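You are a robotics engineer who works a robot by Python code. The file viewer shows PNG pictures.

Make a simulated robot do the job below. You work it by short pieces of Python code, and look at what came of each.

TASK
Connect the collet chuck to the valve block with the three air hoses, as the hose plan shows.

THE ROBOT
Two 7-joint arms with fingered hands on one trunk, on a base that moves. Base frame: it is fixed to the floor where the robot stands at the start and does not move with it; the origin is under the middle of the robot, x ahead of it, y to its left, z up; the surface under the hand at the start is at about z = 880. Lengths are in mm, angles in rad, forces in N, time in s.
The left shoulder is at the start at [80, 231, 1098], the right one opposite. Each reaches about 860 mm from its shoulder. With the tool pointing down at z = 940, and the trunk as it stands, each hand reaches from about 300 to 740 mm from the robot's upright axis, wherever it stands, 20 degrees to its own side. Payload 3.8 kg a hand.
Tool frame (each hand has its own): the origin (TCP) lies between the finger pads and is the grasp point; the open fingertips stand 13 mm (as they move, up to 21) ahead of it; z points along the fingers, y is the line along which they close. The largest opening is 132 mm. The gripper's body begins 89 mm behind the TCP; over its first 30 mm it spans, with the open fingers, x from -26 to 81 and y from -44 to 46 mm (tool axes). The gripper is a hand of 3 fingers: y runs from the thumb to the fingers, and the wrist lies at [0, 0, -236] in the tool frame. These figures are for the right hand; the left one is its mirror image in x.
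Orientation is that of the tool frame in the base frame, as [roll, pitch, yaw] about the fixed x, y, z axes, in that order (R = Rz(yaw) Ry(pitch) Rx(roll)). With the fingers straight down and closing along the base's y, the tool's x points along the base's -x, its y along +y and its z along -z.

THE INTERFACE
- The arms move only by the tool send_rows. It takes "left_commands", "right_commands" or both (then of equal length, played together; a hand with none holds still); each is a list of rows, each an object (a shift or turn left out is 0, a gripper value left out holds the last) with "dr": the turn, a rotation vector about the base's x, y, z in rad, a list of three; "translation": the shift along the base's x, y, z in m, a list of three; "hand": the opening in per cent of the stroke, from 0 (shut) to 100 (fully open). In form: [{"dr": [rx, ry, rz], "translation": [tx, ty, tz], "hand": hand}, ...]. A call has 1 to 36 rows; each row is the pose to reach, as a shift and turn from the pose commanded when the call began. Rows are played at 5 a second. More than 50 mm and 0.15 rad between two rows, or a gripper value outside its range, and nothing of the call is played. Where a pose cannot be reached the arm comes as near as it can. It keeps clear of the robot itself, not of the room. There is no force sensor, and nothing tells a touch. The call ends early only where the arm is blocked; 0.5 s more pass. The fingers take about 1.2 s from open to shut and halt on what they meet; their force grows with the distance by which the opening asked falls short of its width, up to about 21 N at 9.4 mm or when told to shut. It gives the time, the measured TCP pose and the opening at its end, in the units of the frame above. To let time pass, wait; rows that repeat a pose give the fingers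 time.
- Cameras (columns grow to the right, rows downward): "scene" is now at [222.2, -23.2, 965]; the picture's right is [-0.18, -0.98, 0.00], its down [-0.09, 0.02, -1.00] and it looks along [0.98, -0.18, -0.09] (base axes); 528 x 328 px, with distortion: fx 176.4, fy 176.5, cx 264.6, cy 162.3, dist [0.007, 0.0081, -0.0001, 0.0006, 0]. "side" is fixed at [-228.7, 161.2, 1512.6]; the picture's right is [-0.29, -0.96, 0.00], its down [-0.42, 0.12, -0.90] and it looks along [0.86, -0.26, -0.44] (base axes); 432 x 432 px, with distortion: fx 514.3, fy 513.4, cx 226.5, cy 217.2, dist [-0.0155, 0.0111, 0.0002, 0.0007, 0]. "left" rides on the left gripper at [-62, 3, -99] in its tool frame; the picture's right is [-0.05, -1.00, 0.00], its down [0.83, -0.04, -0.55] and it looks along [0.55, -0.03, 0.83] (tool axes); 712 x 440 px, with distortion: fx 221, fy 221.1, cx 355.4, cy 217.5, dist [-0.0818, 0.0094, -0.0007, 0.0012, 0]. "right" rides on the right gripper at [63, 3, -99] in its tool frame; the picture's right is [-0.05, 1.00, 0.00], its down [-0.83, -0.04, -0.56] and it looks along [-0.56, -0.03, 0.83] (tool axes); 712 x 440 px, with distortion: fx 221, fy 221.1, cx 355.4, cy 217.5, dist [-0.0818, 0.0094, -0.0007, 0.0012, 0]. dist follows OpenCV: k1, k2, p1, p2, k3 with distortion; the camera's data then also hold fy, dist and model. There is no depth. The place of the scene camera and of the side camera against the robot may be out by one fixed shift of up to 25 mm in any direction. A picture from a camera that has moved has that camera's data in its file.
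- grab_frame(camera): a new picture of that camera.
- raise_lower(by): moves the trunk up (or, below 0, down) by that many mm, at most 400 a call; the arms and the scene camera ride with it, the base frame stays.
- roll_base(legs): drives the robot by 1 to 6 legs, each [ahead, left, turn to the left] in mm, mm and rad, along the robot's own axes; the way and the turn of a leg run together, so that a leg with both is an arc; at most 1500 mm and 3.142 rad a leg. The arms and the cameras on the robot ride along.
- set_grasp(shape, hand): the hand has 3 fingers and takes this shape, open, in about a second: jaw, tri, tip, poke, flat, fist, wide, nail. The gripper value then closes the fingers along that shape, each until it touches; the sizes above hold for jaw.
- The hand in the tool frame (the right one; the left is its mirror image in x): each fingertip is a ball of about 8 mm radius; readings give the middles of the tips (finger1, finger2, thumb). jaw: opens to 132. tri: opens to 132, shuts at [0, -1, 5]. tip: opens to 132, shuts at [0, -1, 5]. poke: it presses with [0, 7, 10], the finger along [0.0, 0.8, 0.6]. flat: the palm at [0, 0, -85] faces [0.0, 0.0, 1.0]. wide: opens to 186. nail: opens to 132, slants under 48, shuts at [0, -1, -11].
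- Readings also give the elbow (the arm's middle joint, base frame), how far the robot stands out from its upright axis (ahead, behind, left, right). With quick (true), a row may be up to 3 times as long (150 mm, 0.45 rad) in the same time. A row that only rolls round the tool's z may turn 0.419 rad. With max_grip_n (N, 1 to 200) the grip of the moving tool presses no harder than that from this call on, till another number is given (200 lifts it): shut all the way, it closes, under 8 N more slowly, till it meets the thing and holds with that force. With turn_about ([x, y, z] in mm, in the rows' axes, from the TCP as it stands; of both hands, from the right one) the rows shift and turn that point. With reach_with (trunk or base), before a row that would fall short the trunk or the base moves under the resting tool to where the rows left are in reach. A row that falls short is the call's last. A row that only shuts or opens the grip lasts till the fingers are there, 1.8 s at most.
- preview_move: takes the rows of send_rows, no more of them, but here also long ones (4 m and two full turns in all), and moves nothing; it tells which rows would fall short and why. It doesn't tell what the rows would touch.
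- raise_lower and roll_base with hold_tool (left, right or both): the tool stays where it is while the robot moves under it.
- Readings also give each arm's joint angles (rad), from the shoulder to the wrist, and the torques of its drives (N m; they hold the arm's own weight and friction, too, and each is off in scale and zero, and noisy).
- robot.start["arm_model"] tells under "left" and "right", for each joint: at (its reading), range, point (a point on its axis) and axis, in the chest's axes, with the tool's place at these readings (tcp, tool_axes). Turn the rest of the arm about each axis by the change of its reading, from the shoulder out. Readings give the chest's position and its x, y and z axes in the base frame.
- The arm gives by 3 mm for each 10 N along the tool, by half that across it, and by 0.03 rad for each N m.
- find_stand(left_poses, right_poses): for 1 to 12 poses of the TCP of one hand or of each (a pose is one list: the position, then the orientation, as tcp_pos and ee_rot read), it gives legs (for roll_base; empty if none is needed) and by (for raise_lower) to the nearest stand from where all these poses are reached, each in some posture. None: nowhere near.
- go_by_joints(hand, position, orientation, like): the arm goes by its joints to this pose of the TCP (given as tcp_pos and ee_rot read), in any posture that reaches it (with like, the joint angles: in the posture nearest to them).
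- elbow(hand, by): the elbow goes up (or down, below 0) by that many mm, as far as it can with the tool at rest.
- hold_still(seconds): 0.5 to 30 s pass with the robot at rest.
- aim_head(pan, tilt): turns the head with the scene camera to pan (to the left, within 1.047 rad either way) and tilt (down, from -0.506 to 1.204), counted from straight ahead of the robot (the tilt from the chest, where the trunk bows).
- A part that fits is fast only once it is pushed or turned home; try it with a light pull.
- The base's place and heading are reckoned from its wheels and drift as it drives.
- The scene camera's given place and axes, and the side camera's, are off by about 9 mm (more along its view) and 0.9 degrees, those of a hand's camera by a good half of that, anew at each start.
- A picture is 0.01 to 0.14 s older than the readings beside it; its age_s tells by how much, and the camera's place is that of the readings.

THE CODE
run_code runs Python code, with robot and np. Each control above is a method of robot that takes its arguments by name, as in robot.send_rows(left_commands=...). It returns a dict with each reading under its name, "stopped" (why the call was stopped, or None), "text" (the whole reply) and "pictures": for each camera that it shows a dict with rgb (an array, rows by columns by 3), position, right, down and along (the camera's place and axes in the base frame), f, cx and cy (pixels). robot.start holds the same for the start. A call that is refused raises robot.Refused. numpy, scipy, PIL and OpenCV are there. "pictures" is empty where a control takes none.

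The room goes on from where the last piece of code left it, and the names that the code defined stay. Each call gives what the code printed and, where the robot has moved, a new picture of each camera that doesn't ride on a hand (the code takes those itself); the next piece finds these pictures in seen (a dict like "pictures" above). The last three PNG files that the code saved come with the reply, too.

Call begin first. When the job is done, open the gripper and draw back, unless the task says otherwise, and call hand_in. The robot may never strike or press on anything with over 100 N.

Request:
begin()

```text
The code runs in /workdir/runs/start0.
time_s: 0.0
left_tcp_pos: [298.5, 55.3, 1270.1]
left_ee_rot: [-3.138, 0.0, -3.141]
left_finger_gap: 132.0
left_shape: jaw
left_fingertips: [[-12.2, 74.2, 5.2], [12.9, 74.1, 5.4], [-0.4, -75.2, 4.0]]
left_joint angles: [2.96, 0.939, -1.332, 1.499, -0.618, 2.011, -0.093]
left_joint torques: [8.47, 1.36, 3.42, -3.27, -0.08, 0.05, -0.04]
left_elbow: [257.0, 313.7, 1357.9]
right_tcp_pos: [356.9, -257.4, 988.3]
right_ee_rot: [3.141, 0.001, 3.141]
right_finger_gap: 131.9
right_shape: jaw
right_fingertips: [[12.2, 73.8, 4.9], [-11.8, 73.5, 4.9], [0.4, -75.0, 3.9]]
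right_joint angles: [0.209, 2.278, 0.586, 2.201, 2.239, -1.367, -0.653]
right_joint torques: [7.51, 4.26, 2.86, -4.5, 0.04, -0.04, 0.01]
right_elbow: [156.9, -476.6, 1263.4]
trunk travel left (down, up): [-375.0, 107.0]
robot x, y, heading: [-1.8, -0.4, 0.003]
stands out: [408.0, 280.0, 381.0, 554.0]
chest position: [40.8, -0.8, 1075.4]
chest axes: [[0.8929, 0.0, -0.4503], [0.0, 1.0, 0.0], [0.4503, 0.0, 0.8929]]
head pan, tilt: [-0.18, 0.087]
at 0 s; pictures: scene, side
```

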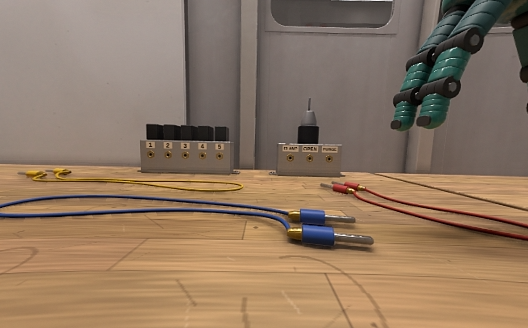

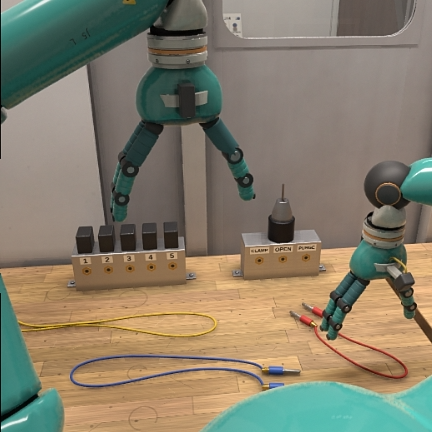

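```python
import numpy as np, cv2
from PIL import Image
print(robot.start.keys())
print(robot.start['arm_model'])
def save(p,name,s=2):
    im=Image.fromarray(p['rgb']); im=im.resize((int(im.width*s),int(im.height*s)),Image.LANCZOS); im.save(name)
for c in ['left','right']:
    r=robot.grab_frame(camera=c)
    print(r['text'])
    p=r['pictures'][c]; print({k:v for k,v in p.items() if k!='rgb'})
    save(p,c+'.png')
save(robot.start['pictures']['side'],'side.png',3)
```

```text
dict_keys(['stopped', 'text', 'time_s', 'left_tcp_pos', 'left_ee_rot', 'left_finger_gap', 'left_shape', 'left_fingertips', 'left_joint angles', 'left_joint torques', 'left_elbow', 'right_tcp_pos', 'right_ee_rot', 'right_finger_gap', 'right_shape', 'right_fingertips', 'right_joint angles', 'right_joint torques', 'right_elbow', 'trunk travel left (down, up)', 'robot x, y, heading', 'stands out', 'chest position', 'chest axes', 'head pan, tilt', 'pictures', 'arm_model'])
{'left': {'at': [2.96008, 0.93881, -1.33151, 1.49906, -0.61767, 2.00992, -0.09338], 'range': [[-1.15192, 2.96706], [-0.40143, 2.56563], [-2.56563, 2.56563], [0.03491, 2.51327], [-2.86234, 2.86234], [-2.00713, 2.00713], [-3.00197, 3.00197]], 'point': [[20.0, 173.9, 0.0], [23.7, 230.9, 38.7], [37.7, 263.5, 128.7], [66.6, 312.0, 349.1], [60.0, 238.2, 415.9], [36.1, 56.2, 501.0], [60.9, 55.9, 451.9]], 'axis': [[0.0, -0.9553, -0.2955], [-0.9836, -0.0534, 0.1725], [-0.145, -0.3363, -0.9305], [0.981, -0.1711, -0.091], [0.1178, 0.8996, -0.4206], [0.8889, 0.0933, 0.4485], [-0.4508, 0.0038, 0.8926]], 'slides': [False, False, False, False, False, False, False], 'tcp': [142.7, 55.3, 290.0], 'tool_axes': [[-0.8926, -0.0001, -0.4508], [0.0016, 1.0, -0.0034], [0.4508, -0.0038, -0.8926]]}, 'right': {'at': [0.20909, 2.27713, 0.58608, 2.20016, 2.23856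, -1.36712, -0.65293], 'range': [[-1.15192, 2.96706], [-0.40143, 2.56563], [-2.56563, 2.56563], [0.03491, 2.51327], [-2.86234, 2.86234], [-2.00713, 2.00713], [-3.00197, 3.00197]], 'point': [[20.0, -173.9, 0.0], [24.2, -242.8, 0.4], [16.3, -316.6, 62.4], [18.8, -476.9, 224.0], [88.4, -413.9, 257.8], [214.3, -256.5, 275.6], [239.1, -256.4, 226.5]], 'axis': [[0.0, -0.9553, 0.2955], [-0.9782, -0.0613, -0.1983], [-0.082, -0.7633, 0.6408], [-0.6999, 0.5019, 0.5083], [0.6219, 0.7781, 0.088], [0.7092, -0.6073, 0.358], [0.4509, 0.0004, -0.8926]], 'slides': [False, False, False, False, False, False, False], 'tcp': [320.8, -256.3, 64.6], 'tool_axes': [[-0.8926, -0.0003, -0.4509], [-0.0005, 1.0, 0.0002], [0.4509, 0.0004, -0.8926]]}}
taken
{'position': array([ 361.3,   58.9, 1368.4]), 'right': array([ 0.0522, -0.9986,  0.0052]), 'down': array([-0.8318, -0.0406,  0.5536]), 'along': array([-0.5527, -0.0332, -0.8327]), 'f': 221.0, 'cx': 355.4, 'cy': 217.5, 'fy': 221.1, 'dist': array([-0.0818,  0.0094, -0.0007,  0.0012,  0.    ]), 'model': 'radial', 'age_s': 0.033}
taken
{'position': array([ 294.1, -254.1, 1086.4]), 'right': array([0.0541, 0.9986, 0.0013]), 'down': array([ 0.8297, -0.0457,  0.5562]), 'along': array([ 0.5555, -0.0291, -0.831 ]), 'f': 221.0, 'cx': 355.4, 'cy': 217.5, 'fy': 221.1, 'dist': array([-0.0818,  0.0094, -0.0007,  0.0012,  0.    ]), 'model': 'radial', 'age_s': 0.049}
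at 0 s; pictures: left.png, right.png, side.png
```

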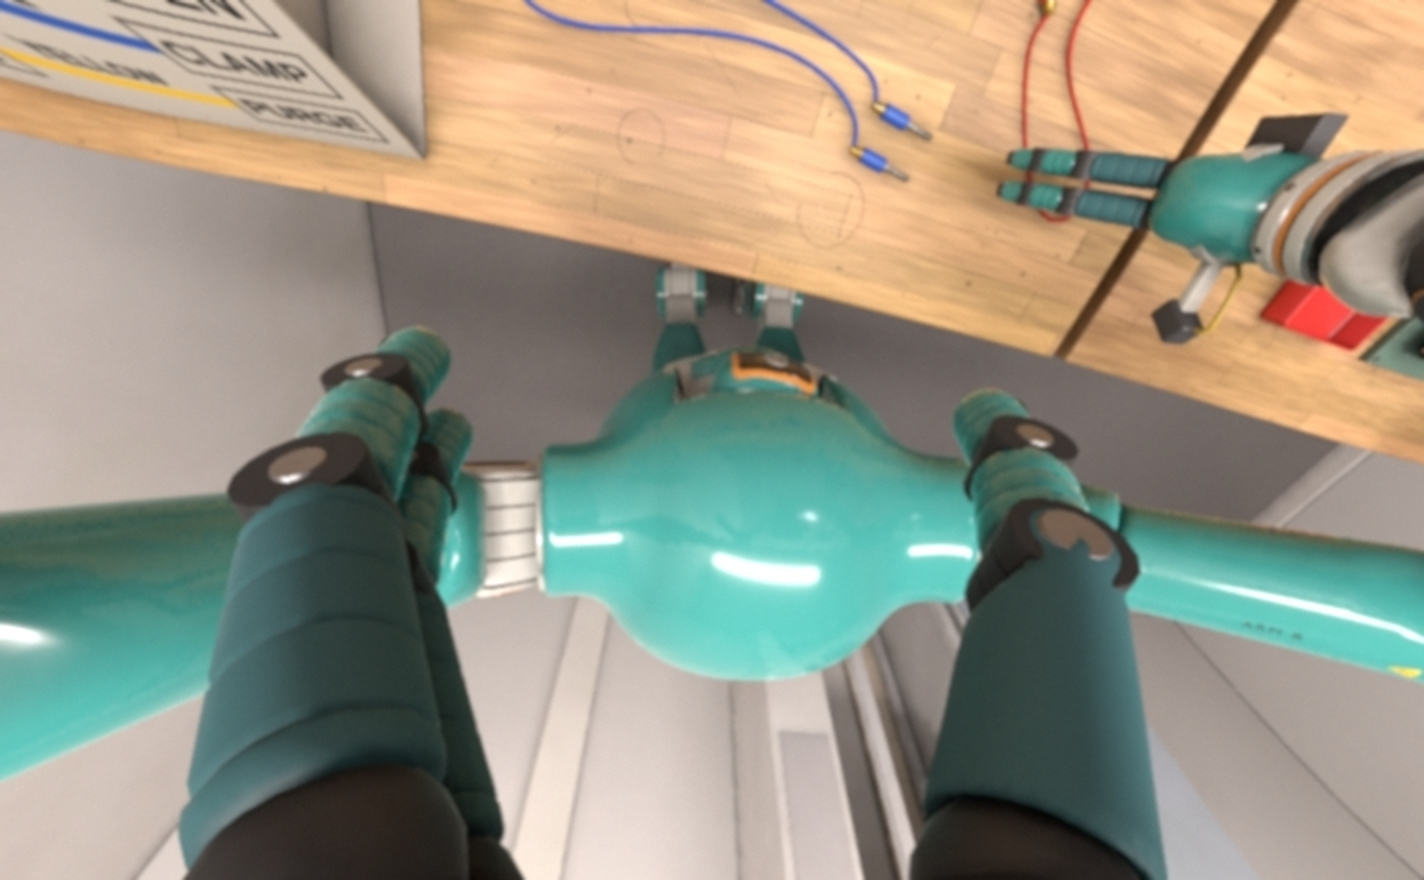

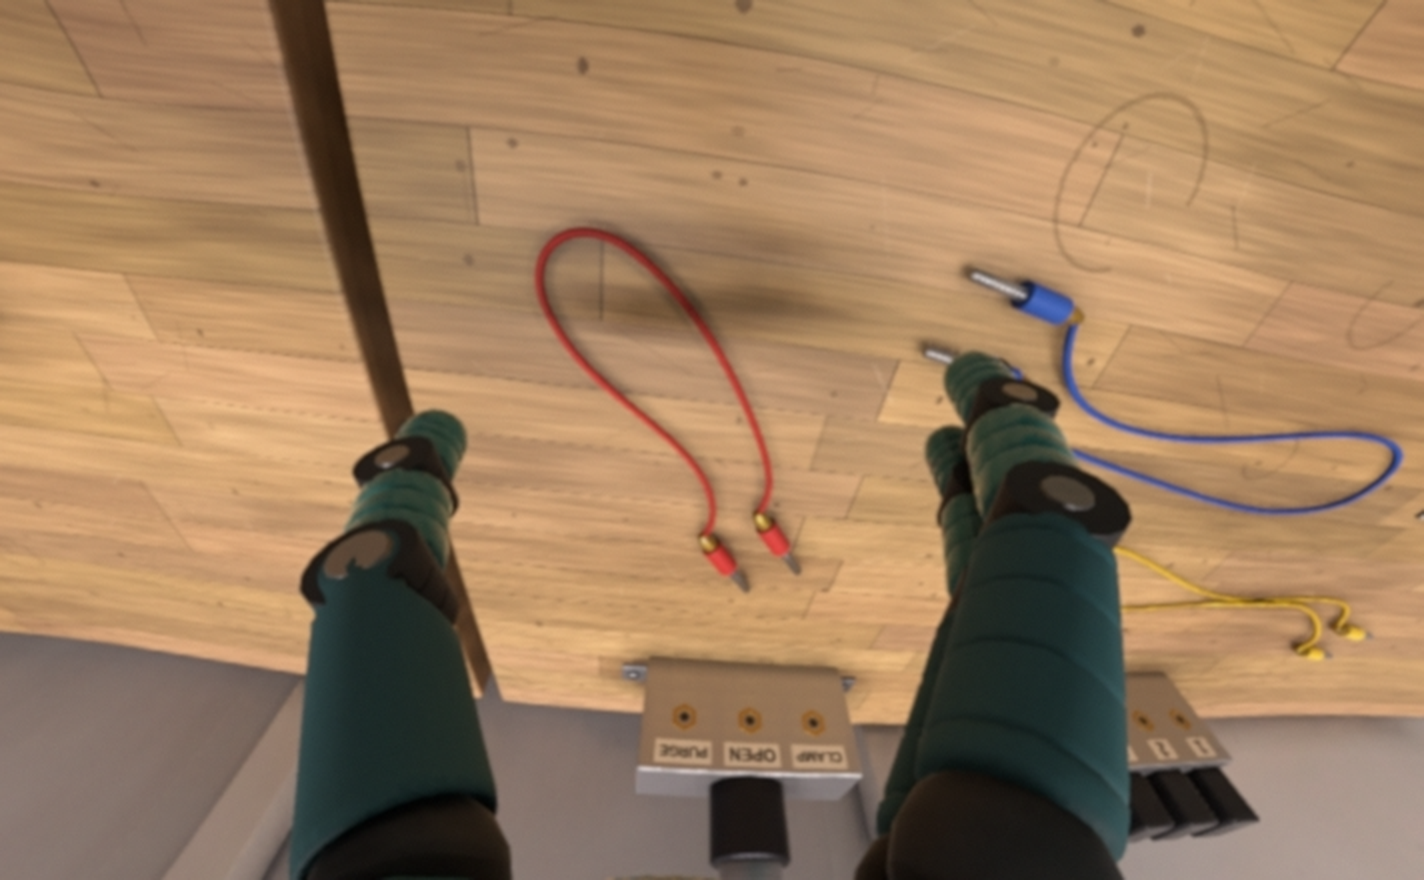

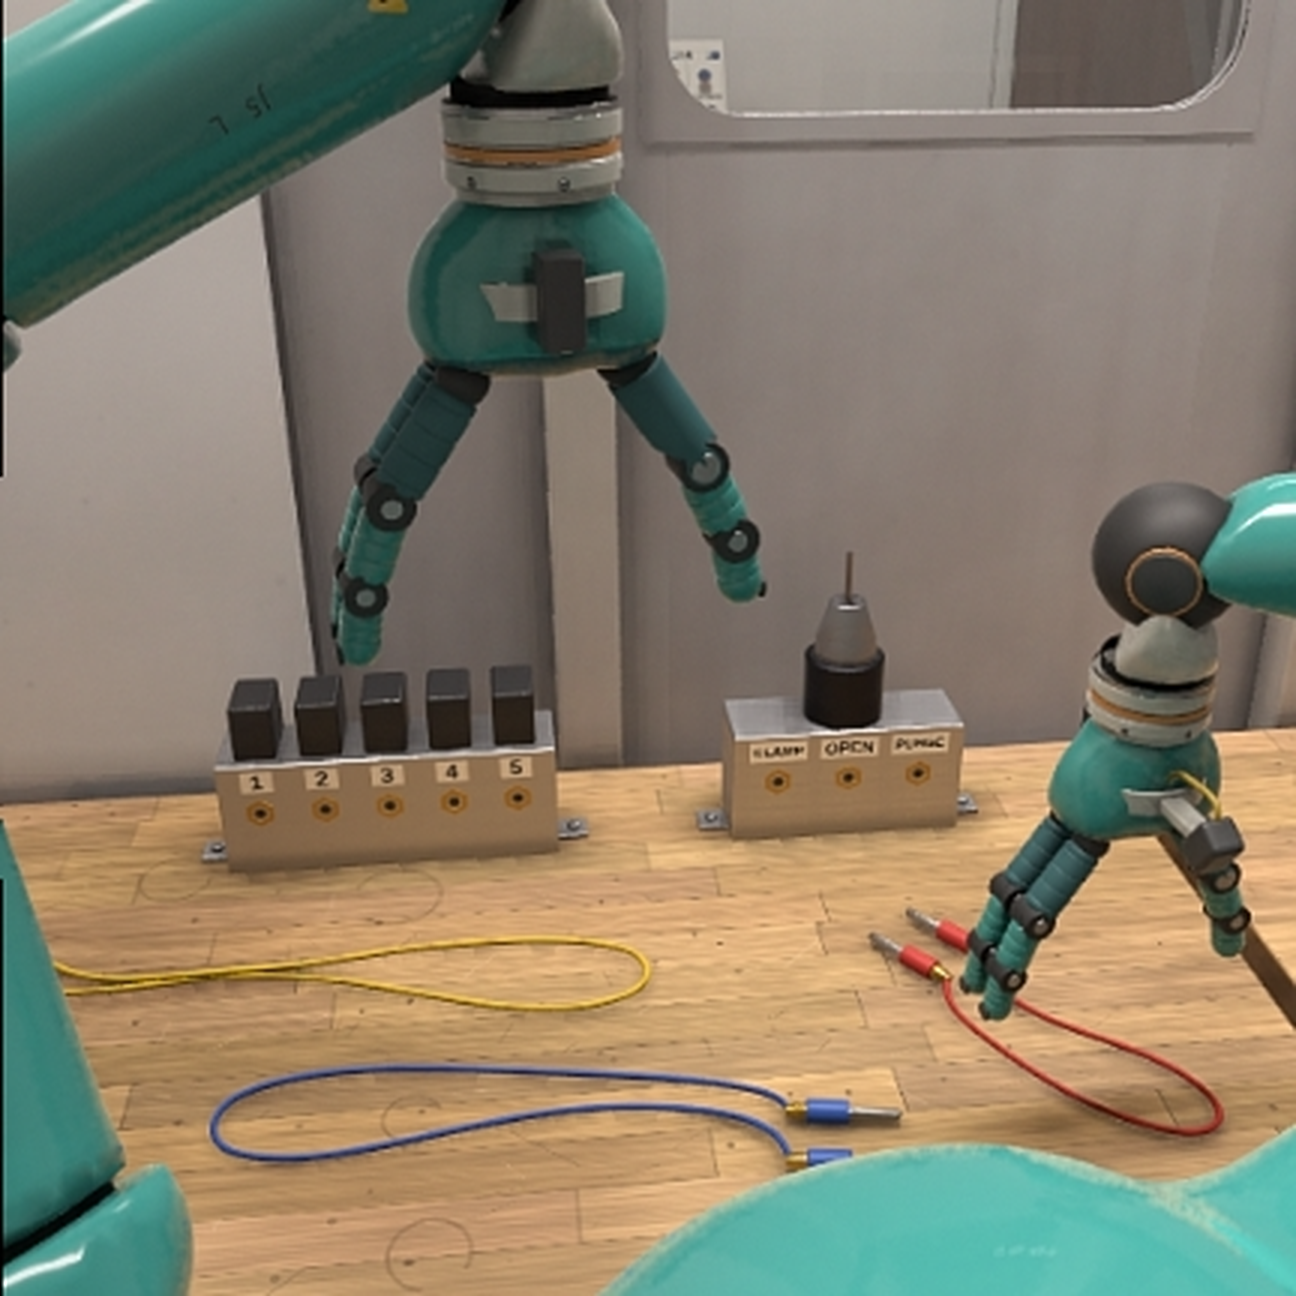

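```python
r=robot.aim_head(pan=1.0,tilt=0.087)
print(r['text'])
p=r['pictures']['scene']; print({k:v for k,v in p.items() if k!='rgb'})
save(p,'scene.png',3)
```

```text
time_s: 1.6
left_tcp_pos: [298.5, 55.3, 1270.1]
left_ee_rot: [-3.138, 0.0, -3.141]
left_finger_gap: 132.0
left_shape: jaw
left_fingertips: [[-12.2, 74.2, 5.2], [12.9, 74.1, 5.4], [-0.4, -75.2, 4.0]]
left_joint angles: [2.96, 0.939, -1.332, 1.499, -0.618, 2.011, -0.093]
left_joint torques: [8.34, 1.23, 3.35, -3.2, -0.06, 0.06, -0.06]
left_elbow: [257.0, 313.7, 1357.9]
right_tcp_pos: [356.9, -257.4, 988.3]
right_ee_rot: [3.141, 0.001, 3.141]
right_finger_gap: 131.9
right_shape: jaw
right_fingertips: [[12.2, 73.8, 4.9], [-11.8, 73.5, 4.9], [0.4, -75.0, 3.9]]
right_joint angles: [0.209, 2.278, 0.586, 2.201, 2.239, -1.367, -0.653]
right_joint torques: [7.49, 4.28, 2.86, -4.48, 0.03, -0.04, 0.01]
right_elbow: [156.9, -476.6, 1263.4]
trunk travel left (down, up): [-375.0, 107.0]
robot x, y, heading: [-1.8, -0.4, 0.003]
stands out: [408.0, 280.0, 381.0, 554.0]
chest position: [40.8, -0.8, 1075.4]
chest axes: [[0.8929, 0.0, -0.4503], [0.0, 1.0, 0.0], [0.4503, 0.0, 0.8929]]
head pan, tilt: [0.799, 0.087]
cut short: leg 1
Traceback (most recent call last):
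  File "code2", line 4, in <module>
    p=r['pictures']['scene']; print({k:v for k,v in p.items() if k!='rgb'})
      ~~~~~~~~~~~~~^^^^^^^^^
KeyError: 'scene'
at 2 s; pictures: scene, side
```

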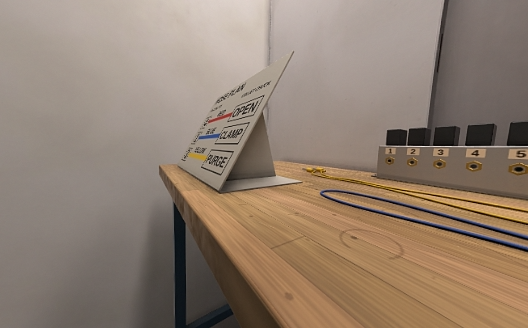

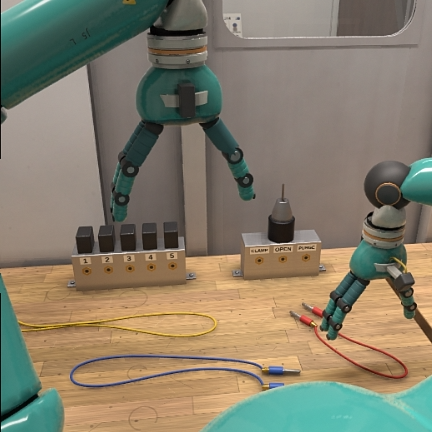

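```python
print(r['stopped'])
p=seen['scene']; print({k:v for k,v in p.items() if k!='rgb'})
im=Image.fromarray(p['rgb']).crop((160,40,320,200)).resize((1120,1120),Image.BICUBIC); im.save('a.png')
```

```text
None
{'position': array([185.1,  92.8, 965. ]), 'right': array([ 0.7168, -0.6972,  0.    ]), 'down': array([-0.0609, -0.0626, -0.9962]), 'along': array([ 0.6946,  0.7141, -0.0874]), 'f': 176.4, 'cx': 264.6, 'cy': 162.3, 'fy': 176.5, 'dist': array([ 0.007 ,  0.0081, -0.0001,  0.0006,  0.    ]), 'model': 'radial', 'age_s': 0.04}
at 2 s; pictures: a.png
```

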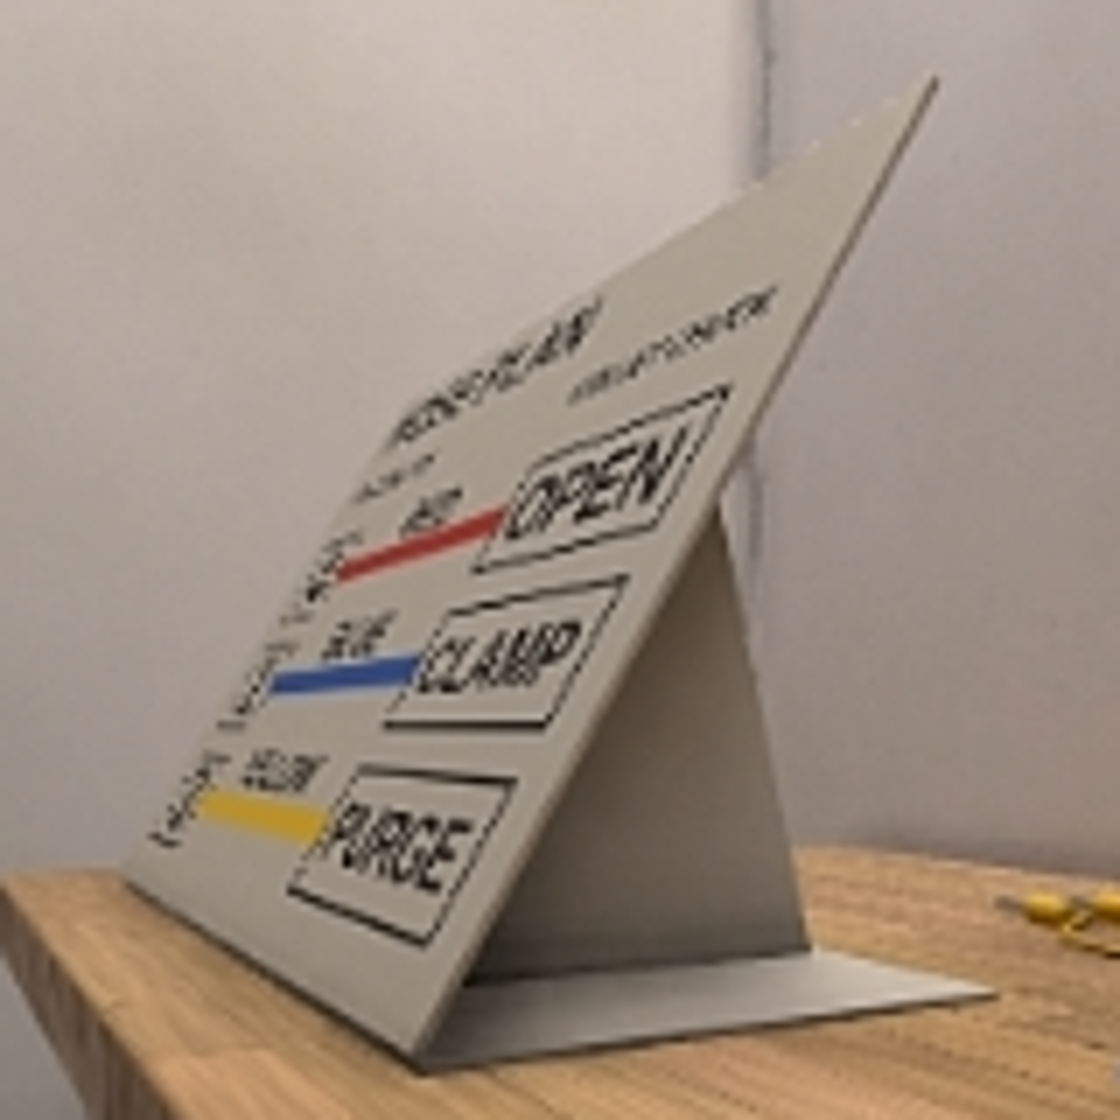

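```python
from scipy.spatial.transform import Rotation as Rot
def K_of(p): return np.array([[p['f'],0,p['cx']],[0,p.get('fy',p['f']),p['cy']],[0,0,1.]])
def Rc_of(p): return np.array([p['right'],p['down'],p['along']]).T
def ray(p,u,v):
    x=cv2.undistortPointsIter(np.array([[[u,v]]],float),K_of(p),np.array(p['dist'],float),None,None,(cv2.TERM_CRITERIA_COUNT|cv2.TERM_CRITERIA_EPS,100,1e-10))[0,0]
    d=Rc_of(p)@np.array([x[0],x[1],1.]); return np.array(p['position'],float),d/np.linalg.norm(d)
def onz(p,u,v,z=880):
    o,d=ray(p,u,v); return o+d*(z-o[2])/d[2]
def proj(p,X):
    X=np.atleast_2d(np.array(X,float)); Xc=(X-p['position'])@Rc_of(p)
    uv,_=cv2.projectPoints(Xc,np.zeros(3),np.zeros(3),K_of(p),np.array(p['dist'],float)); return uv[:,0,:].squeeze()
def tri(obs):
    A=np.zeros((3,3));b=np.zeros(3);R=[]
    for p,u,v in obs:
        o,d=ray(p,u,v);M=np.eye(3)-np.outer(d,d);A+=M;b+=M@o;R.append((o,M))
    X=np.linalg.solve(A,b); return X,[round(float(np.linalg.norm(M@(X-o))),1) for o,M in R]
np.set_printoptions(precision=2,suppress=True,linewidth=150)
def grab(c): 
    r=robot.grab_frame(camera=c); return r['pictures'][c]
L0=grab('left');R0=grab('right');S0=robot.start['pictures']['side'];C0=robot.start['pictures']['scene']; C1=seen['scene']
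print('plan corner',onz(L0,212.5,78.5),onz(C1,160+418/7,40+1070/7),onz(C1,160+122/7,40+880/7))
print('table edge',onz(L0,0,68),onz(L0,530,178),onz(L0,370,140))
for n,(a,b,c) in {'CLAMP':((813,722),(778,781),(290,157.5)),'OPEN':((749,719),(848,777),(310,158)),'PURGE':((684,716),(918,772),(330,158.5))}.items():
    print(n,tri([(R0,a[0]/2,a[1]/2),(S0,b[0]/3,b[1]/3),(C0,*c)]))
for n,(a,b,c) in {'1':((1181,719),(260,812),(150.5,154)),'2':((1143,720),(325,808),(168,154.5))}.items():
    print(n,tri([(R0,a[0]/2,a[1]/2),(S0,b[0]/3,b[1]/3),(C0,*c)]))
for n,a in {'blue1tip':(970,273),'blue1back':(1080,318),'blue2tip':(925,350),'red1tip':(746,590),'red1back':(706,537),'red2tip':(797,572),'red2back':(762,515),'y1':(1333,657),'y2':(1372,637)}.items():
    print(n,onz(R0,a[0]/2,a[1]/2,886))
```

```text
plan corner [350.2  337.08 880.  ] [349.24 380.91 880.  ] [455.77 935.1  880.  ]
table edge [371.95 799.4  880.  ] [ 176.58 -390.09  880.  ] [240.35  18.37 880.  ]
CLAMP (array([ 693.93, -187.44,  930.59]), [5.7, 2.4, 7.5])
OPEN (array([ 685.24, -241.16,  929.59]), [5.3, 0.8, 5.7])
PURGE (array([ 676.07, -294.77,  929.26]), [4.4, 0.8, 3.6])
1 (array([749.18, 182.38, 936.98]), [11.9, 3.2, 14.5])
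2 (array([743.02, 137.83, 935.91]), [11.2, 3.3, 13.8])
blue1tip [ 346.61 -139.5   886.  ]
blue1back [369.35 -77.12 886.  ]
blue2tip [ 383.61 -153.11  886.  ]
red1tip [ 564.19 -243.16  886.  ]
red1back [ 507.42 -268.67  886.  ]
red2tip [ 546.35 -207.39  886.  ]
red2back [ 489.77 -232.6   886.  ]
y1 [758.49 400.85 886.  ]
y2 [720.82 412.75 886.  ]
at 2 s; pictures: none, as the robot has not moved
```

```python
ST=dict(r)
def upd(r):
    for k,v in r.items():
        if k not in('pictures','text'): ST[k]=v
    return r
def pose(h): return np.array(ST[h+'_tcp_pos'],float),Rot.from_euler('xyz',ST[h+'_ee_rot']).as_matrix()
def Rz(a): return Rot.from_rotvec([0,0,a]).as_matrix()
def Ry(a): return Rot.from_rotvec([0,a,0]).as_matrix()
def Rx(a): return Rot.from_rotvec([a,0,0]).as_matrix()
RD=np.diag([-1.,1,-1])
def rows_for(h,wps,step=40,astep=0.12,hand=None):
    p0,R0_=pose(h); rows=[]; pp,Rp=p0,R0_
    for w in wps:
        p1=np.array(w[0],float) if w[0] is not None else pp; R1=w[1] if w[1] is not None else Rp
        rv=Rot.from_matrix(R1@Rp.T).as_rotvec()
        n=max(1,int(np.ceil(max(np.linalg.norm(p1-pp)/step,np.linalg.norm(rv)/astep))))
        for i in range(1,n+1):
            p=pp+(p1-pp)*i/n; R=Rot.from_rotvec(rv*i/n).as_matrix()@Rp
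            row={'translation':((p-p0)/1000).tolist(),'dr':Rot.from_matrix(R@R0_.T).as_rotvec().tolist()}
            if hand is not None: row['hand']=hand
            rows.append(row)
        pp,Rp=p1,R1
    return rows
def brief(h):
    print(h,'t',ST['time_s'],'pos',ST[h+'_tcp_pos'],'rot',ST[h+'_ee_rot'],'gap',ST[h+'_finger_gap'],'\n  q',ST[h+'_joint angles'],'elbow',ST[h+'_elbow'],'chest',ST['chest position'])
def extra(r):
    ls=[l for l in r['text'].split('\n') if not any(l.startswith(k) for k in ('time_s','left_','right_','trunk travel','robot x','stands out','chest ','head pan'))]
    if ls or r['stopped']: print('  !!',r['stopped'],ls)
def move(h,wps,step=40,astep=0.12,hand=None,quiet=False,**kw):
    rows=rows_for(h,wps,step,astep,hand)
    assert len(rows)<=36,len(rows)
    r=upd(robot.send_rows(**{h+'_commands':rows},**kw)); extra(r)
    if not quiet: brief(h)
    return r
def prev(h,wps,step=40,astep=0.12):
    rows=rows_for(h,wps,step,astep)
    if len(rows)>36: rows=rows_for(h,wps,step*3,astep*3)
    r=robot.preview_move(**{h+'_commands':rows}); print(len(rows),r['text']); return r
r=upd(robot.aim_head(pan=0.0,tilt=0.087)); extra(r); print(ST['head pan, tilt'])
print(tri([(C1,160+418/7,40+1070/7),(L0,212.5,78.5)]))
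o,d=ray(C1,160+937/7,40+77/7)
for y in (300,320,340,360): print(o+d*(y-o[1])/d[1])
prev('left',[((250,300,1280),Rz(-1.5)@RD),((200,450,1280),Rz(-2.9)@RD)])
prev('left',[((250,300,1280),Rz(1.5)@RD),((200,450,1280),Rz(2.9)@RD)])
```

```text
[0.002, 0.087]
(array([340.76, 342.85, 885.34]), [12.2, 12.2])
[ 461.26  300.   1139.53]
[ 487.92  320.   1156.38]
[ 514.58  340.   1173.23]
[ 541.23  360.   1190.08]
25 left hand would fall short: row 1, 2, 3, 4, 5, 6, 7, 8, 9, 10, 11, 12, 13, 14, 15, 16, 17, 18, 19, 20, 21, 22, 23, 24, 25 (row 1: joint 1, 6 at its end (1 is at the shoulder); short by 10.0 mm and 0.052 rad; the last pose is in reach with the trunk moved by 50.0 mm; with reach_with the robot looks for a place from which the rows are in reach)
left fingertips at the last pose, as now bent (base frame): [[207.0, 375.0, 1274.0], [230.0, 381.0, 1274.0], [183.0, 523.0, 1275.0]]
25 left hand would fall short: row 1, 2, 3, 4, 5, 6, 7, 8, 9, 10, 11, 12, 13, 14, 15, 16, 17, 18, 19, 20, 21, 22, 23, 24, 25 (row 1: joint 1, 6 at its end (1 is at the shoulder); short by 10.0 mm and 0.052 rad; the last pose is in reach with the trunk moved by 50.0 mm; with reach_with the robot looks for a place from which the rows are in reach)
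left fingertips at the last pose, as now bent (base frame): [[171.0, 381.0, 1274.0], [194.0, 375.0, 1274.0], [219.0, 523.0, 1275.0]]
at 3 s; pictures: scene, side
```

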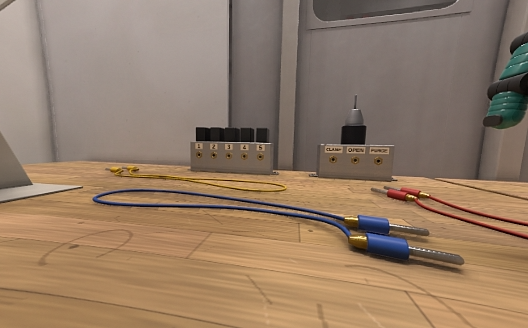

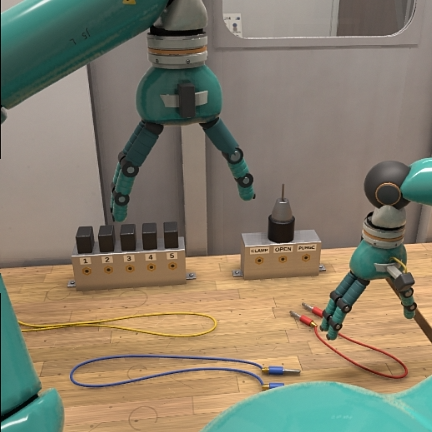

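```python
from scipy.optimize import least_squares
AM=robot.start['arm_model']
def chest(): return np.array(ST['chest position'],float),np.array(ST['chest axes'],float).T
def fk(h,q,ch=None,pts=False):
    m=AM[h]; cp,cR=ch if ch is not None else chest()
    R=np.eye(3);t=np.zeros(3);P=[]
    for i in range(7):
        a=np.array(m['axis'][i]);a=a/np.linalg.norm(a);pt=np.array(m['point'][i])
        P.append(cp+cR@(R@pt+t))
        Ri=Rot.from_rotvec(a*(q[i]-m['at'][i])).as_matrix()
        t=R@(pt-Ri@pt)+t; R=R@Ri
    p=cp+cR@(R@np.array(m['tcp'])+t); RR=cR@R@np.array(m['tool_axes']).T
    return (p,RR,P) if pts else (p,RR)
def ik(h,p,R,q0,ch=None,wq=0.5,marg=0.05):
    rg=np.array(AM[h]['range']);lo,hi=rg[:,0]+marg,rg[:,1]-marg
    q0=np.clip(q0,lo+1e-3,hi-1e-3)
    def f(q):
        pp,RR=fk(h,q,ch); return np.r_[pp-p,200*Rot.from_matrix(RR@R.T).as_rotvec(),wq*(q-q0)]
    s=least_squares(f,q0,bounds=(lo,hi),max_nfev=60); return s.x,np.linalg.norm(s.fun[:6])
def iks(h,p,R,n=20,ch=None,seed=0):
    rg=np.array(AM[h]['range']);rs=np.random.RandomState(seed);out=[]
    for i in range(n):
        q,e=ik(h,np.array(p,float),R,rs.uniform(rg[:,0],rg[:,1]),ch,wq=0.05)
        if e<1: out.append((min(np.min(q-rg[:,0]),np.min(rg[:,1]-q)),q,fk(h,q,ch,True)[2][3]))
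    out.sort(key=lambda x:-x[0]); return out
for h in('left','right'):
    print(fk(h,ST[h+'_joint angles'],pts=True))
for tgt,R in [((220,450,1200),Ry(-0.5)@Rz(np.pi)@RD),((220,450,1200),Ry(-0.2)@Rz(np.pi)@RD)]:
    print(R)
    for o in iks('left',tgt,R)[:8]: print(o)
```

```text
(array([ 298.99,   54.85, 1270.02]), array([[-1., -0.,  0.],
       [-0.,  1., -0.],
       [-0., -0., -1.]]), [array([  58.66,  173.1 , 1066.39]), array([  79.39,  230.1 , 1099.28]), array([ 132.42,  262.72, 1173.33]), array([ 257.49,  311.26, 1357.09]), array([ 281.73,  237.47, 1419.7 ]), array([ 298.83,   55.47, 1506.43]), array([ 298.86,   55.23, 1451.42])])
(array([ 356.  , -257.  ,  988.45]), array([[-1., -0., -0.],
       [-0.,  1., -0.],
       [ 0., -0., -1.]]), [array([  58.66, -174.7 , 1066.39]), array([  62.59, -243.6 , 1064.86]), array([  83.47, -317.35, 1123.84]), array([ 158.51, -477.51, 1267.14]), array([ 235.82, -414.45, 1265.86]), array([ 356.11, -257.  , 1224.81]), array([ 356.1 , -256.95, 1169.8 ])])
[[ 0.88 -0.    0.48]
 [-0.   -1.    0.  ]
 [ 0.48 -0.   -0.88]]
(np.float64(0.05234332844959777), array([-1.07,  1.31,  2.51,  1.98, -0.93,  1.91,  1.93]), array([ -71.15,  524.76, 1178.81]))
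(np.float64(0.050000000017422774), array([-1.1 ,  1.28,  2.52,  1.98, -0.92,  1.88,  1.91]), array([ -78.58,  520.08, 1183.28]))
(np.float64(0.05000000000444693), array([-1.01,  1.36,  2.51,  1.97,  2.19, -1.96, -1.17]), array([ -57.88,  532.06, 1171.7 ]))
(np.float64(0.050000000000000266), array([ 2.9 ,  0.46,  1.02,  2.02, -2.23, -1.96,  2.57]), array([ 278.06,  210.99, 1354.1 ]))
(np.float64(0.050000000000000266), array([-1.1 ,  1.28,  2.52,  1.98, -0.92,  1.88,  1.91]), array([ -78.58,  520.08, 1183.28]))
(np.float64(0.050000000000000266), array([ 2.92,  0.44,  1.03,  2.02,  0.9 ,  1.94, -0.55]), array([ 272.82,  206.33, 1357.71]))
(np.float64(0.050000000000000266), array([-1.09,  1.3 ,  2.52,  1.98,  2.22, -1.89, -1.22]), array([ -75.44,  522.05, 1181.55]))
[[ 0.98 -0.    0.2 ]
 [-0.   -1.    0.  ]
 [ 0.2  -0.   -0.98]]
(np.float64(0.07972488936643085), array([ 2.89,  0.37,  1.15,  1.9 ,  0.73,  1.86, -0.4 ]), array([ 282.95,  185.08, 1346.9 ]))
(np.float64(0.05000003272288889), array([ 2.77,  0.43,  1.05,  1.89,  0.78,  1.96, -0.51]), array([ 310.28,  206.52, 1325.21]))
(np.float64(0.05000000000003024), array([ 2.77,  0.43,  1.05,  1.89, -2.36, -1.96,  2.63]), array([ 310.26,  206.71, 1325.25]))
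at 3 s; pictures: none, as the robot has not moved
```

```python
ql=np.array(ST['left_joint angles'])
for tgt,R in [((300,450,1230),Rz(0.3)@Ry(-1.0)@RD),((300,400,1230),Rz(0.5)@Ry(-1.2)@RD),((280,420,1200),Rz(0.6)@Ry(-1.2)@RD),((300,400,1230),Rz(0.5)@Ry(-0.9)@RD)]:
    print(tgt,R[:,2], R@np.array([.55,-.03,.83]))
    for o in iks('left',tgt,R)[:6]: print('  ',o)
    print('near',ik('left',np.array(tgt),R,ql))
```

```text
(300, 450, 1230) [ 0.8   0.25 -0.54] [ 0.39  0.09 -0.91]
   (np.float64(0.11018538181989168), array([ 2.86,  0.26,  1.03,  2.3 , -1.74, -1.87, -0.22]), array([ 286.01,  150.51, 1335.42]))
   (np.float64(0.10351343442553884), array([ 2.75,  2.31, -0.95,  2.3 , -1.41,  1.9 , -0.8 ]), array([  26.4 ,  548.54, 1117.44]))
   (np.float64(0.07469159526889513), array([-1.07,  1.24,  2.49,  2.26, -1.31,  1.44, -0.83]), array([ -90.81,  517.04, 1175.15]))
   (np.float64(0.07147272348493283), array([2.9 , 0.24, 1.06, 2.31, 1.39, 1.82, 2.93]), array([ 275.4 ,  142.4 , 1341.48]))
   (np.float64(0.055098724996542225), array([-0.33,  1.59,  2.12,  2.22,  1.66, -1.95,  2.4 ]), array([  39.72,  561.02, 1121.92]))
   (np.float64(0.050000008205256075), array([-1.1 ,  1.22,  2.5 ,  2.26, -1.3 ,  1.4 , -0.84]), array([ -98.61,  511.37, 1180.14]))
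near (array([ 2.87,  2.28, -1.04,  2.3 , -1.43,  1.96, -0.79]), np.float64(0.0024451093666793627))
(300, 400, 1230) [ 0.82  0.45 -0.36] [ 0.52  0.25 -0.81]
near (array([ 1.96,  2.52, -0.32,  2.46, -1.35,  1.57, -0.43]), np.float64(13.782131734820661))
(280, 420, 1200) [ 0.77  0.53 -0.36] [ 0.49  0.3  -0.81]
near (array([ 2.03,  2.52, -0.38,  2.46, -1.34,  1.69, -0.42]), np.float64(33.692810118003784))
(300, 400, 1230) [ 0.69  0.38 -0.62] [ 0.28  0.12 -0.95]
   (np.float64(0.17922324551857072), array([ 1.82,  2.39, -0.21,  2.29, -1.21,  1.76, -0.46]), array([ -18.68,  508.47, 1215.21]))
   (np.float64(0.1710680154309503), array([ 2.79, -0.03,  0.94,  2.34, -1.9 , -1.75,  0.12]), array([ 282.48,   64.66, 1289.65]))
   (np.float64(0.13215405658096913), array([ 1.88,  2.28, -0.21,  2.29,  1.9 , -1.87,  2.73]), array([  11.21,  522.17, 1206.92]))
   (np.float64(0.050000055133434085), array([ 1.76,  2.52, -0.24,  2.28, -1.16,  1.63, -0.51]), array([ -51.47,  487.25, 1226.06]))
   (np.float64(0.05000000000004867), array([ 2.63,  0.11,  0.79,  2.34, -1.85, -1.96,  0.05]), array([ 326.33,  105.93, 1269.11]))
   (np.float64(0.05000000000000071), array([ 2.63,  0.11,  0.79,  2.34, -1.85, -1.96,  0.05]), array([ 326.33,  105.93, 1269.11]))
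near (array([ 1.94,  2.2 , -0.22,  2.3 , -1.27,  1.96, -0.39]), np.float64(0.009617589650233863))
at 3 s; pictures: none, as the robot has not moved
```

```python
def gbj(h,p,R,like=None):
    kw={} if like is None else {'like':[float(x) for x in like]}
    r=upd(robot.go_by_joints(hand=h,position=[float(x) for x in p],orientation=Rot.from_matrix(R).as_euler('xyz').tolist(),**kw)); extra(r); brief(h); return r
gbj('left',(300,450,1235),Rz(0.3)@Ry(-0.95)@RD,[2.4,2.3,-0.65,2.3,-1.35,1.85,-0.7])
L1=grab('left'); save(L1,'left.png')
```

```text
left t 13.1 pos [300.1, 448.1, 1234.1] rot [-3.137, 0.948, -2.838] gap 132.0 
  q [2.955, 0.201, 1.1, 2.251, -1.813, -1.756, -0.145] elbow [261.5, 131.0, 1348.1] chest [40.8, -0.9, 1075.0]
at 13 s; pictures: scene, side, left.png
```

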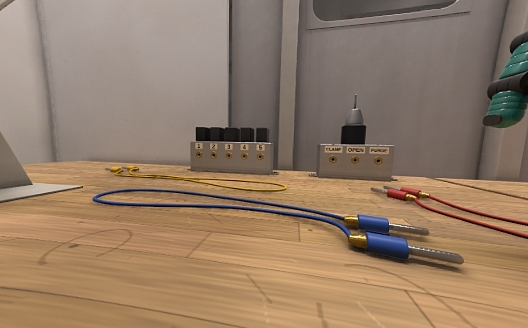

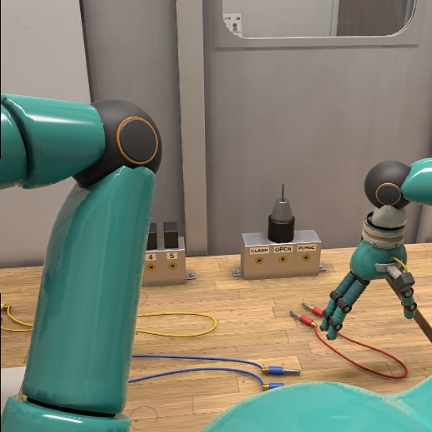

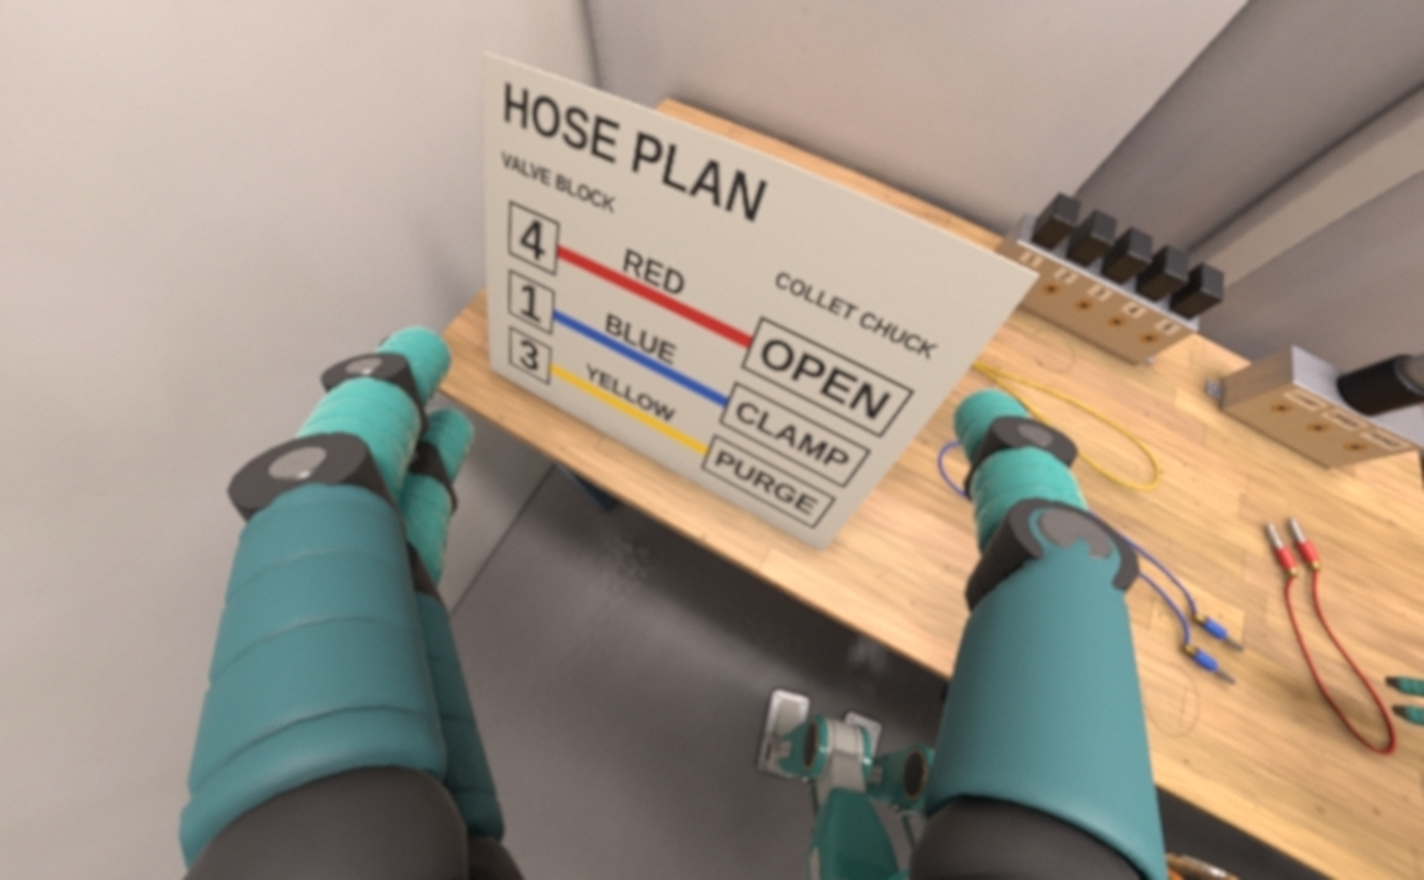

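```python
def Rt(yaw,tilt=0,h='right',roll=0):
    R=Rz(yaw)@Rx(roll)@Ry(-tilt)@RD
    return R if h=='right' else R@Rz(np.pi)
VIEWS=[]
def shot(h,tag=''):
    r=upd(robot.grab_frame(camera=h)); p=dict(r['pictures'][h]); p['tcp'],p['R']=pose(h); p['h']=h; p['tag']=tag; p['i']=len(VIEWS); VIEWS.append(p); return p
shot('right')
cal=[((450,-240,980),Rt(0)),((520,-230,950),Rt(0.41)),((500,-270,980),Rt(0.9)),((570,-220,960),Rt(-0.165,0.4)),((520,-200,960),Rt(-0.7)),((480,-170,980),Rt(-1.2,0.1))]
prev('right',cal)
```

```text
33 right hand would fall short: row 26, 27, 28, 29, 30, 31, 32, 33 (row 26: joint 2 at its end (1 is at the shoulder); short by 10.0 mm and 0.105 rad; another posture of the arm reaches the last pose; with reach_with the robot looks for a place from which the rows are in reach)
right fingertips at the last pose, as now bent (base frame): [[545.0, -131.0, 973.0], [553.0, -154.0, 975.0], [410.0, -196.0, 975.0]]
at 13 s; pictures: scene, side
```

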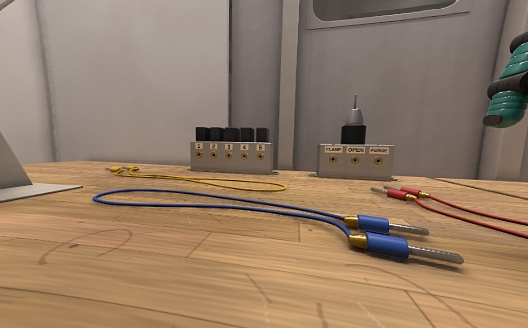

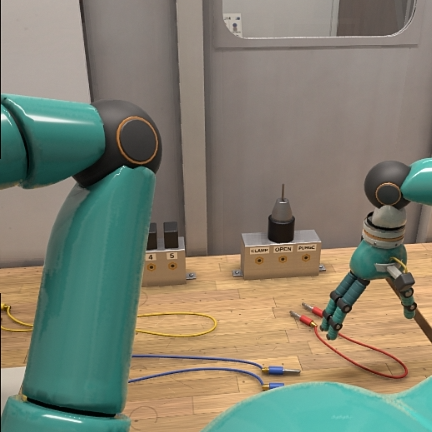

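```python
r=upd(robot.raise_lower(by=80)); print(r['text'])
```

```text
time_s: 14.6
left_tcp_pos: [300.4, 450.2, 1313.2]
left_ee_rot: [-3.141, 0.946, -2.84]
left_finger_gap: 132.0
left_shape: jaw
left_fingertips: [[-12.2, 74.2, 5.2], [12.9, 74.1, 5.4], [-0.4, -75.2, 4.0]]
left_joint angles: [2.552, 0.185, 1.157, 2.267, -1.658, -1.862, -0.103]
left_joint torques: [7.93, 1.12, -3.3, -4.14, 0.61, -0.13, -0.03]
left_elbow: [270.0, 142.0, 1399.8]
right_tcp_pos: [357.4, -256.9, 1064.2]
right_ee_rot: [3.141, -0.007, -3.14]
right_finger_gap: 131.9
right_shape: jaw
right_fingertips: [[12.2, 73.8, 4.9], [-11.8, 73.5, 4.9], [0.4, -75.0, 3.9]]
right_joint angles: [-0.202, 2.433, 0.63, 2.07, 2.288, -1.234, -0.794]
right_joint torques: [9.5, 2.44, 2.92, -4.03, -0.02, -0.12, 0.04]
right_elbow: [137.1, -441.6, 1383.9]
trunk travel left (down, up): [-455.0, 27.0]
robot x, y, heading: [-1.7, -0.4, 0.003]
stands out: [411.0, 280.0, 535.0, 520.0]
chest position: [6.4, -0.2, 1160.8]
chest axes: [[0.971, 0.0, -0.2391], [0.0, 1.0, 0.0], [0.2391, 0.0, 0.971]]
head pan, tilt: [0.002, 0.087]
at 15 s; pictures: scene, side
```

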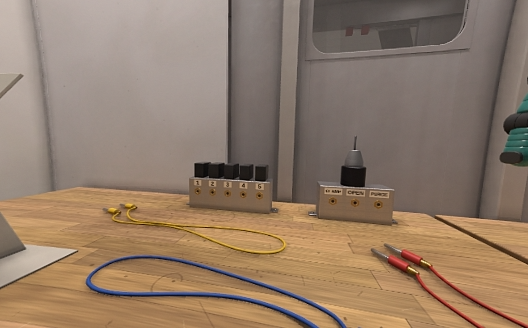

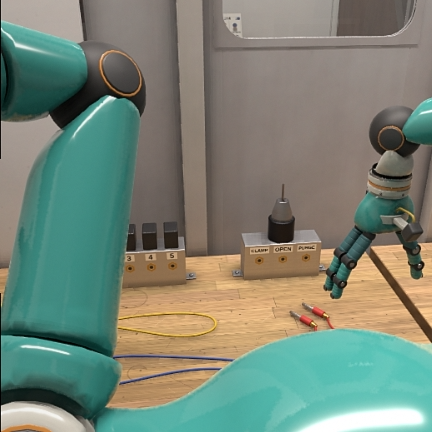

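```python
for tgt,R in [((520,-230,890),Rt(0.41)),((665,-238,932),Rt(-0.165,0.3)),((710,50,932),Rt(-0.165,0.3)),((360,-105,890),Rt(-1.92))]:
    print(tgt)
    for o in iks('right',tgt,R,n=16)[:5]: print('  ',o)
prev('right',cal)
```

```text
(520, -230, 890)
   (np.float64(0.7236449398110651), array([ 1.71,  1.1 , -1.57,  1.62, -1.45,  1.28,  2.02]), array([ 310.1 , -427.02, 1207.07]))
   (np.float64(0.5415387446745592), array([ 1.49,  1.07, -1.24,  1.61, -1.6 ,  1.47,  2.03]), array([ 305.59, -435.89, 1158.3 ]))
   (np.float64(0.3457217832549475), array([ 1.29,  0.98, -0.92,  1.61,  1.38, -1.66, -1.14]), array([ 300.75, -432.32, 1104.99]))
   (np.float64(0.34534571467682196), array([ 1.29,  0.98, -0.92,  1.61, -1.76,  1.66,  2.  ]), array([ 300.82, -432.19, 1104.88]))
   (np.float64(0.20360874125851147), array([ 1.18,  0.89, -0.71,  1.6 ,  1.24, -1.8 , -1.18]), array([ 297.38, -420.69, 1066.88]))
(665, -238, 932)
   (np.float64(0.5837241273478173), array([ 1.66,  0.91, -1.35,  1.2 , -1.72,  1.28,  2.42]), array([ 340.64, -380.25, 1180.46]))
   (np.float64(0.5805849140467911), array([ 1.52,  0.86, -1.06,  1.19,  1.23, -1.43, -0.76]), array([ 339.63, -379.68, 1142.31]))
   (np.float64(0.481612727547462), array([ 1.43,  0.8 , -0.86,  1.19, -2.06,  1.53,  2.34]), array([ 338.99, -373.09, 1115.23]))
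   (np.float64(0.4059093130489919), array([ 1.37,  0.74, -0.7 ,  1.19,  0.96, -1.6 , -0.85]), array([ 338.35, -364.34, 1094.25]))
   (np.float64(0.3238707401129708), array([ 1.31,  0.66, -0.52,  1.18,  0.81, -1.68, -0.92]), array([ 337.64, -349.78, 1071.35]))
(710, 50, 932)
(360, -105, 890)
   (np.float64(0.33630896683735756), array([ 1.37,  0.89, -1.09,  2.18, -1.74,  1.66, -1.25]), array([ 322.04, -400.88, 1104.52]))
   (np.float64(0.33238407260352787), array([ 2.03,  0.94, -1.87,  2.18, -1.51,  1.05, -1.22]), array([ 331.62, -363.82, 1273.55]))
   (np.float64(0.32992954092029203), array([ 1.78,  0.97, -1.58,  2.18, -1.6 ,  1.27, -1.21]), array([ 332.92, -389.65, 1214.1 ]))
   (np.float64(0.15996363462719043), array([ 1.21,  0.79, -0.89,  2.17,  1.32, -1.85,  1.85]), array([ 310.92, -390.71, 1052.22]))
   (np.float64(0.10610100534559308), array([ 2.51,  0.63, -2.46,  2.16,  2.04, -0.47,  1.7 ]), array([ 302.2 , -244.03, 1384.87]))
34 right hand would fall short: row 6, 7, 8, 9, 10, 11, 12, 18, 19, 20, 21, 22, 23, 24, 25, 26, 27, 28, 29, 30, 31, 32, 33, 34 (row 6: joint 1, 2 at its end (1 is at the shoulder); short by 13.0 mm and 0.07 rad; another posture of the arm reaches the last pose; with reach_with the robot looks for a place from which the rows are in reach)
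right fingertips at the last pose, as now bent (base frame): [[544.0, -132.0, 977.0], [553.0, -154.0, 980.0], [409.0, -197.0, 979.0]]
at 15 s; pictures: scene, side
```

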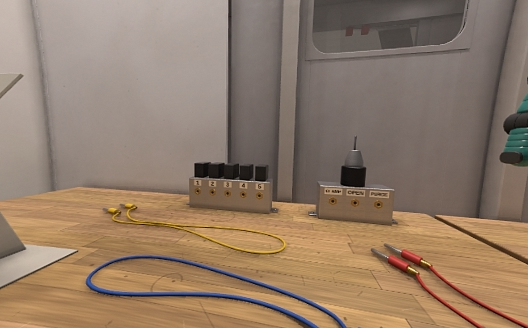

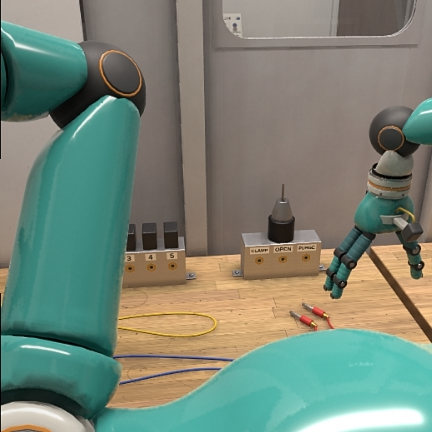

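```python
q,e=ik('right',np.array([420,-250,1040.]),Rt(0),np.array([1.7,1.1,-1.57,1.7,1.69,-1.28,-0.8])); print(q,e)
gbj('right',(420,-250,1040),Rt(0),q)
prev('right',cal)
```

```text
[ 1.94  1.43 -1.45  2.01  1.9  -1.53 -0.59] 0.0007925861978145856
right t 19.4 pos [421.0, -250.9, 1039.6] rot [3.137, -0.001, -3.141] gap 131.9 
  q [1.895, 1.421, -1.398, 1.998, 1.887, -1.545, -0.586] elbow [229.6, -482.4, 1274.6] chest [4.6, 0.7, 1162.1]
32 every row is in reach
right fingertips at the last pose, as now bent (base frame): [[544.0, -132.0, 974.0], [552.0, -154.0, 976.0], [409.0, -197.0, 977.0]]
at 19 s; pictures: scene, side
```

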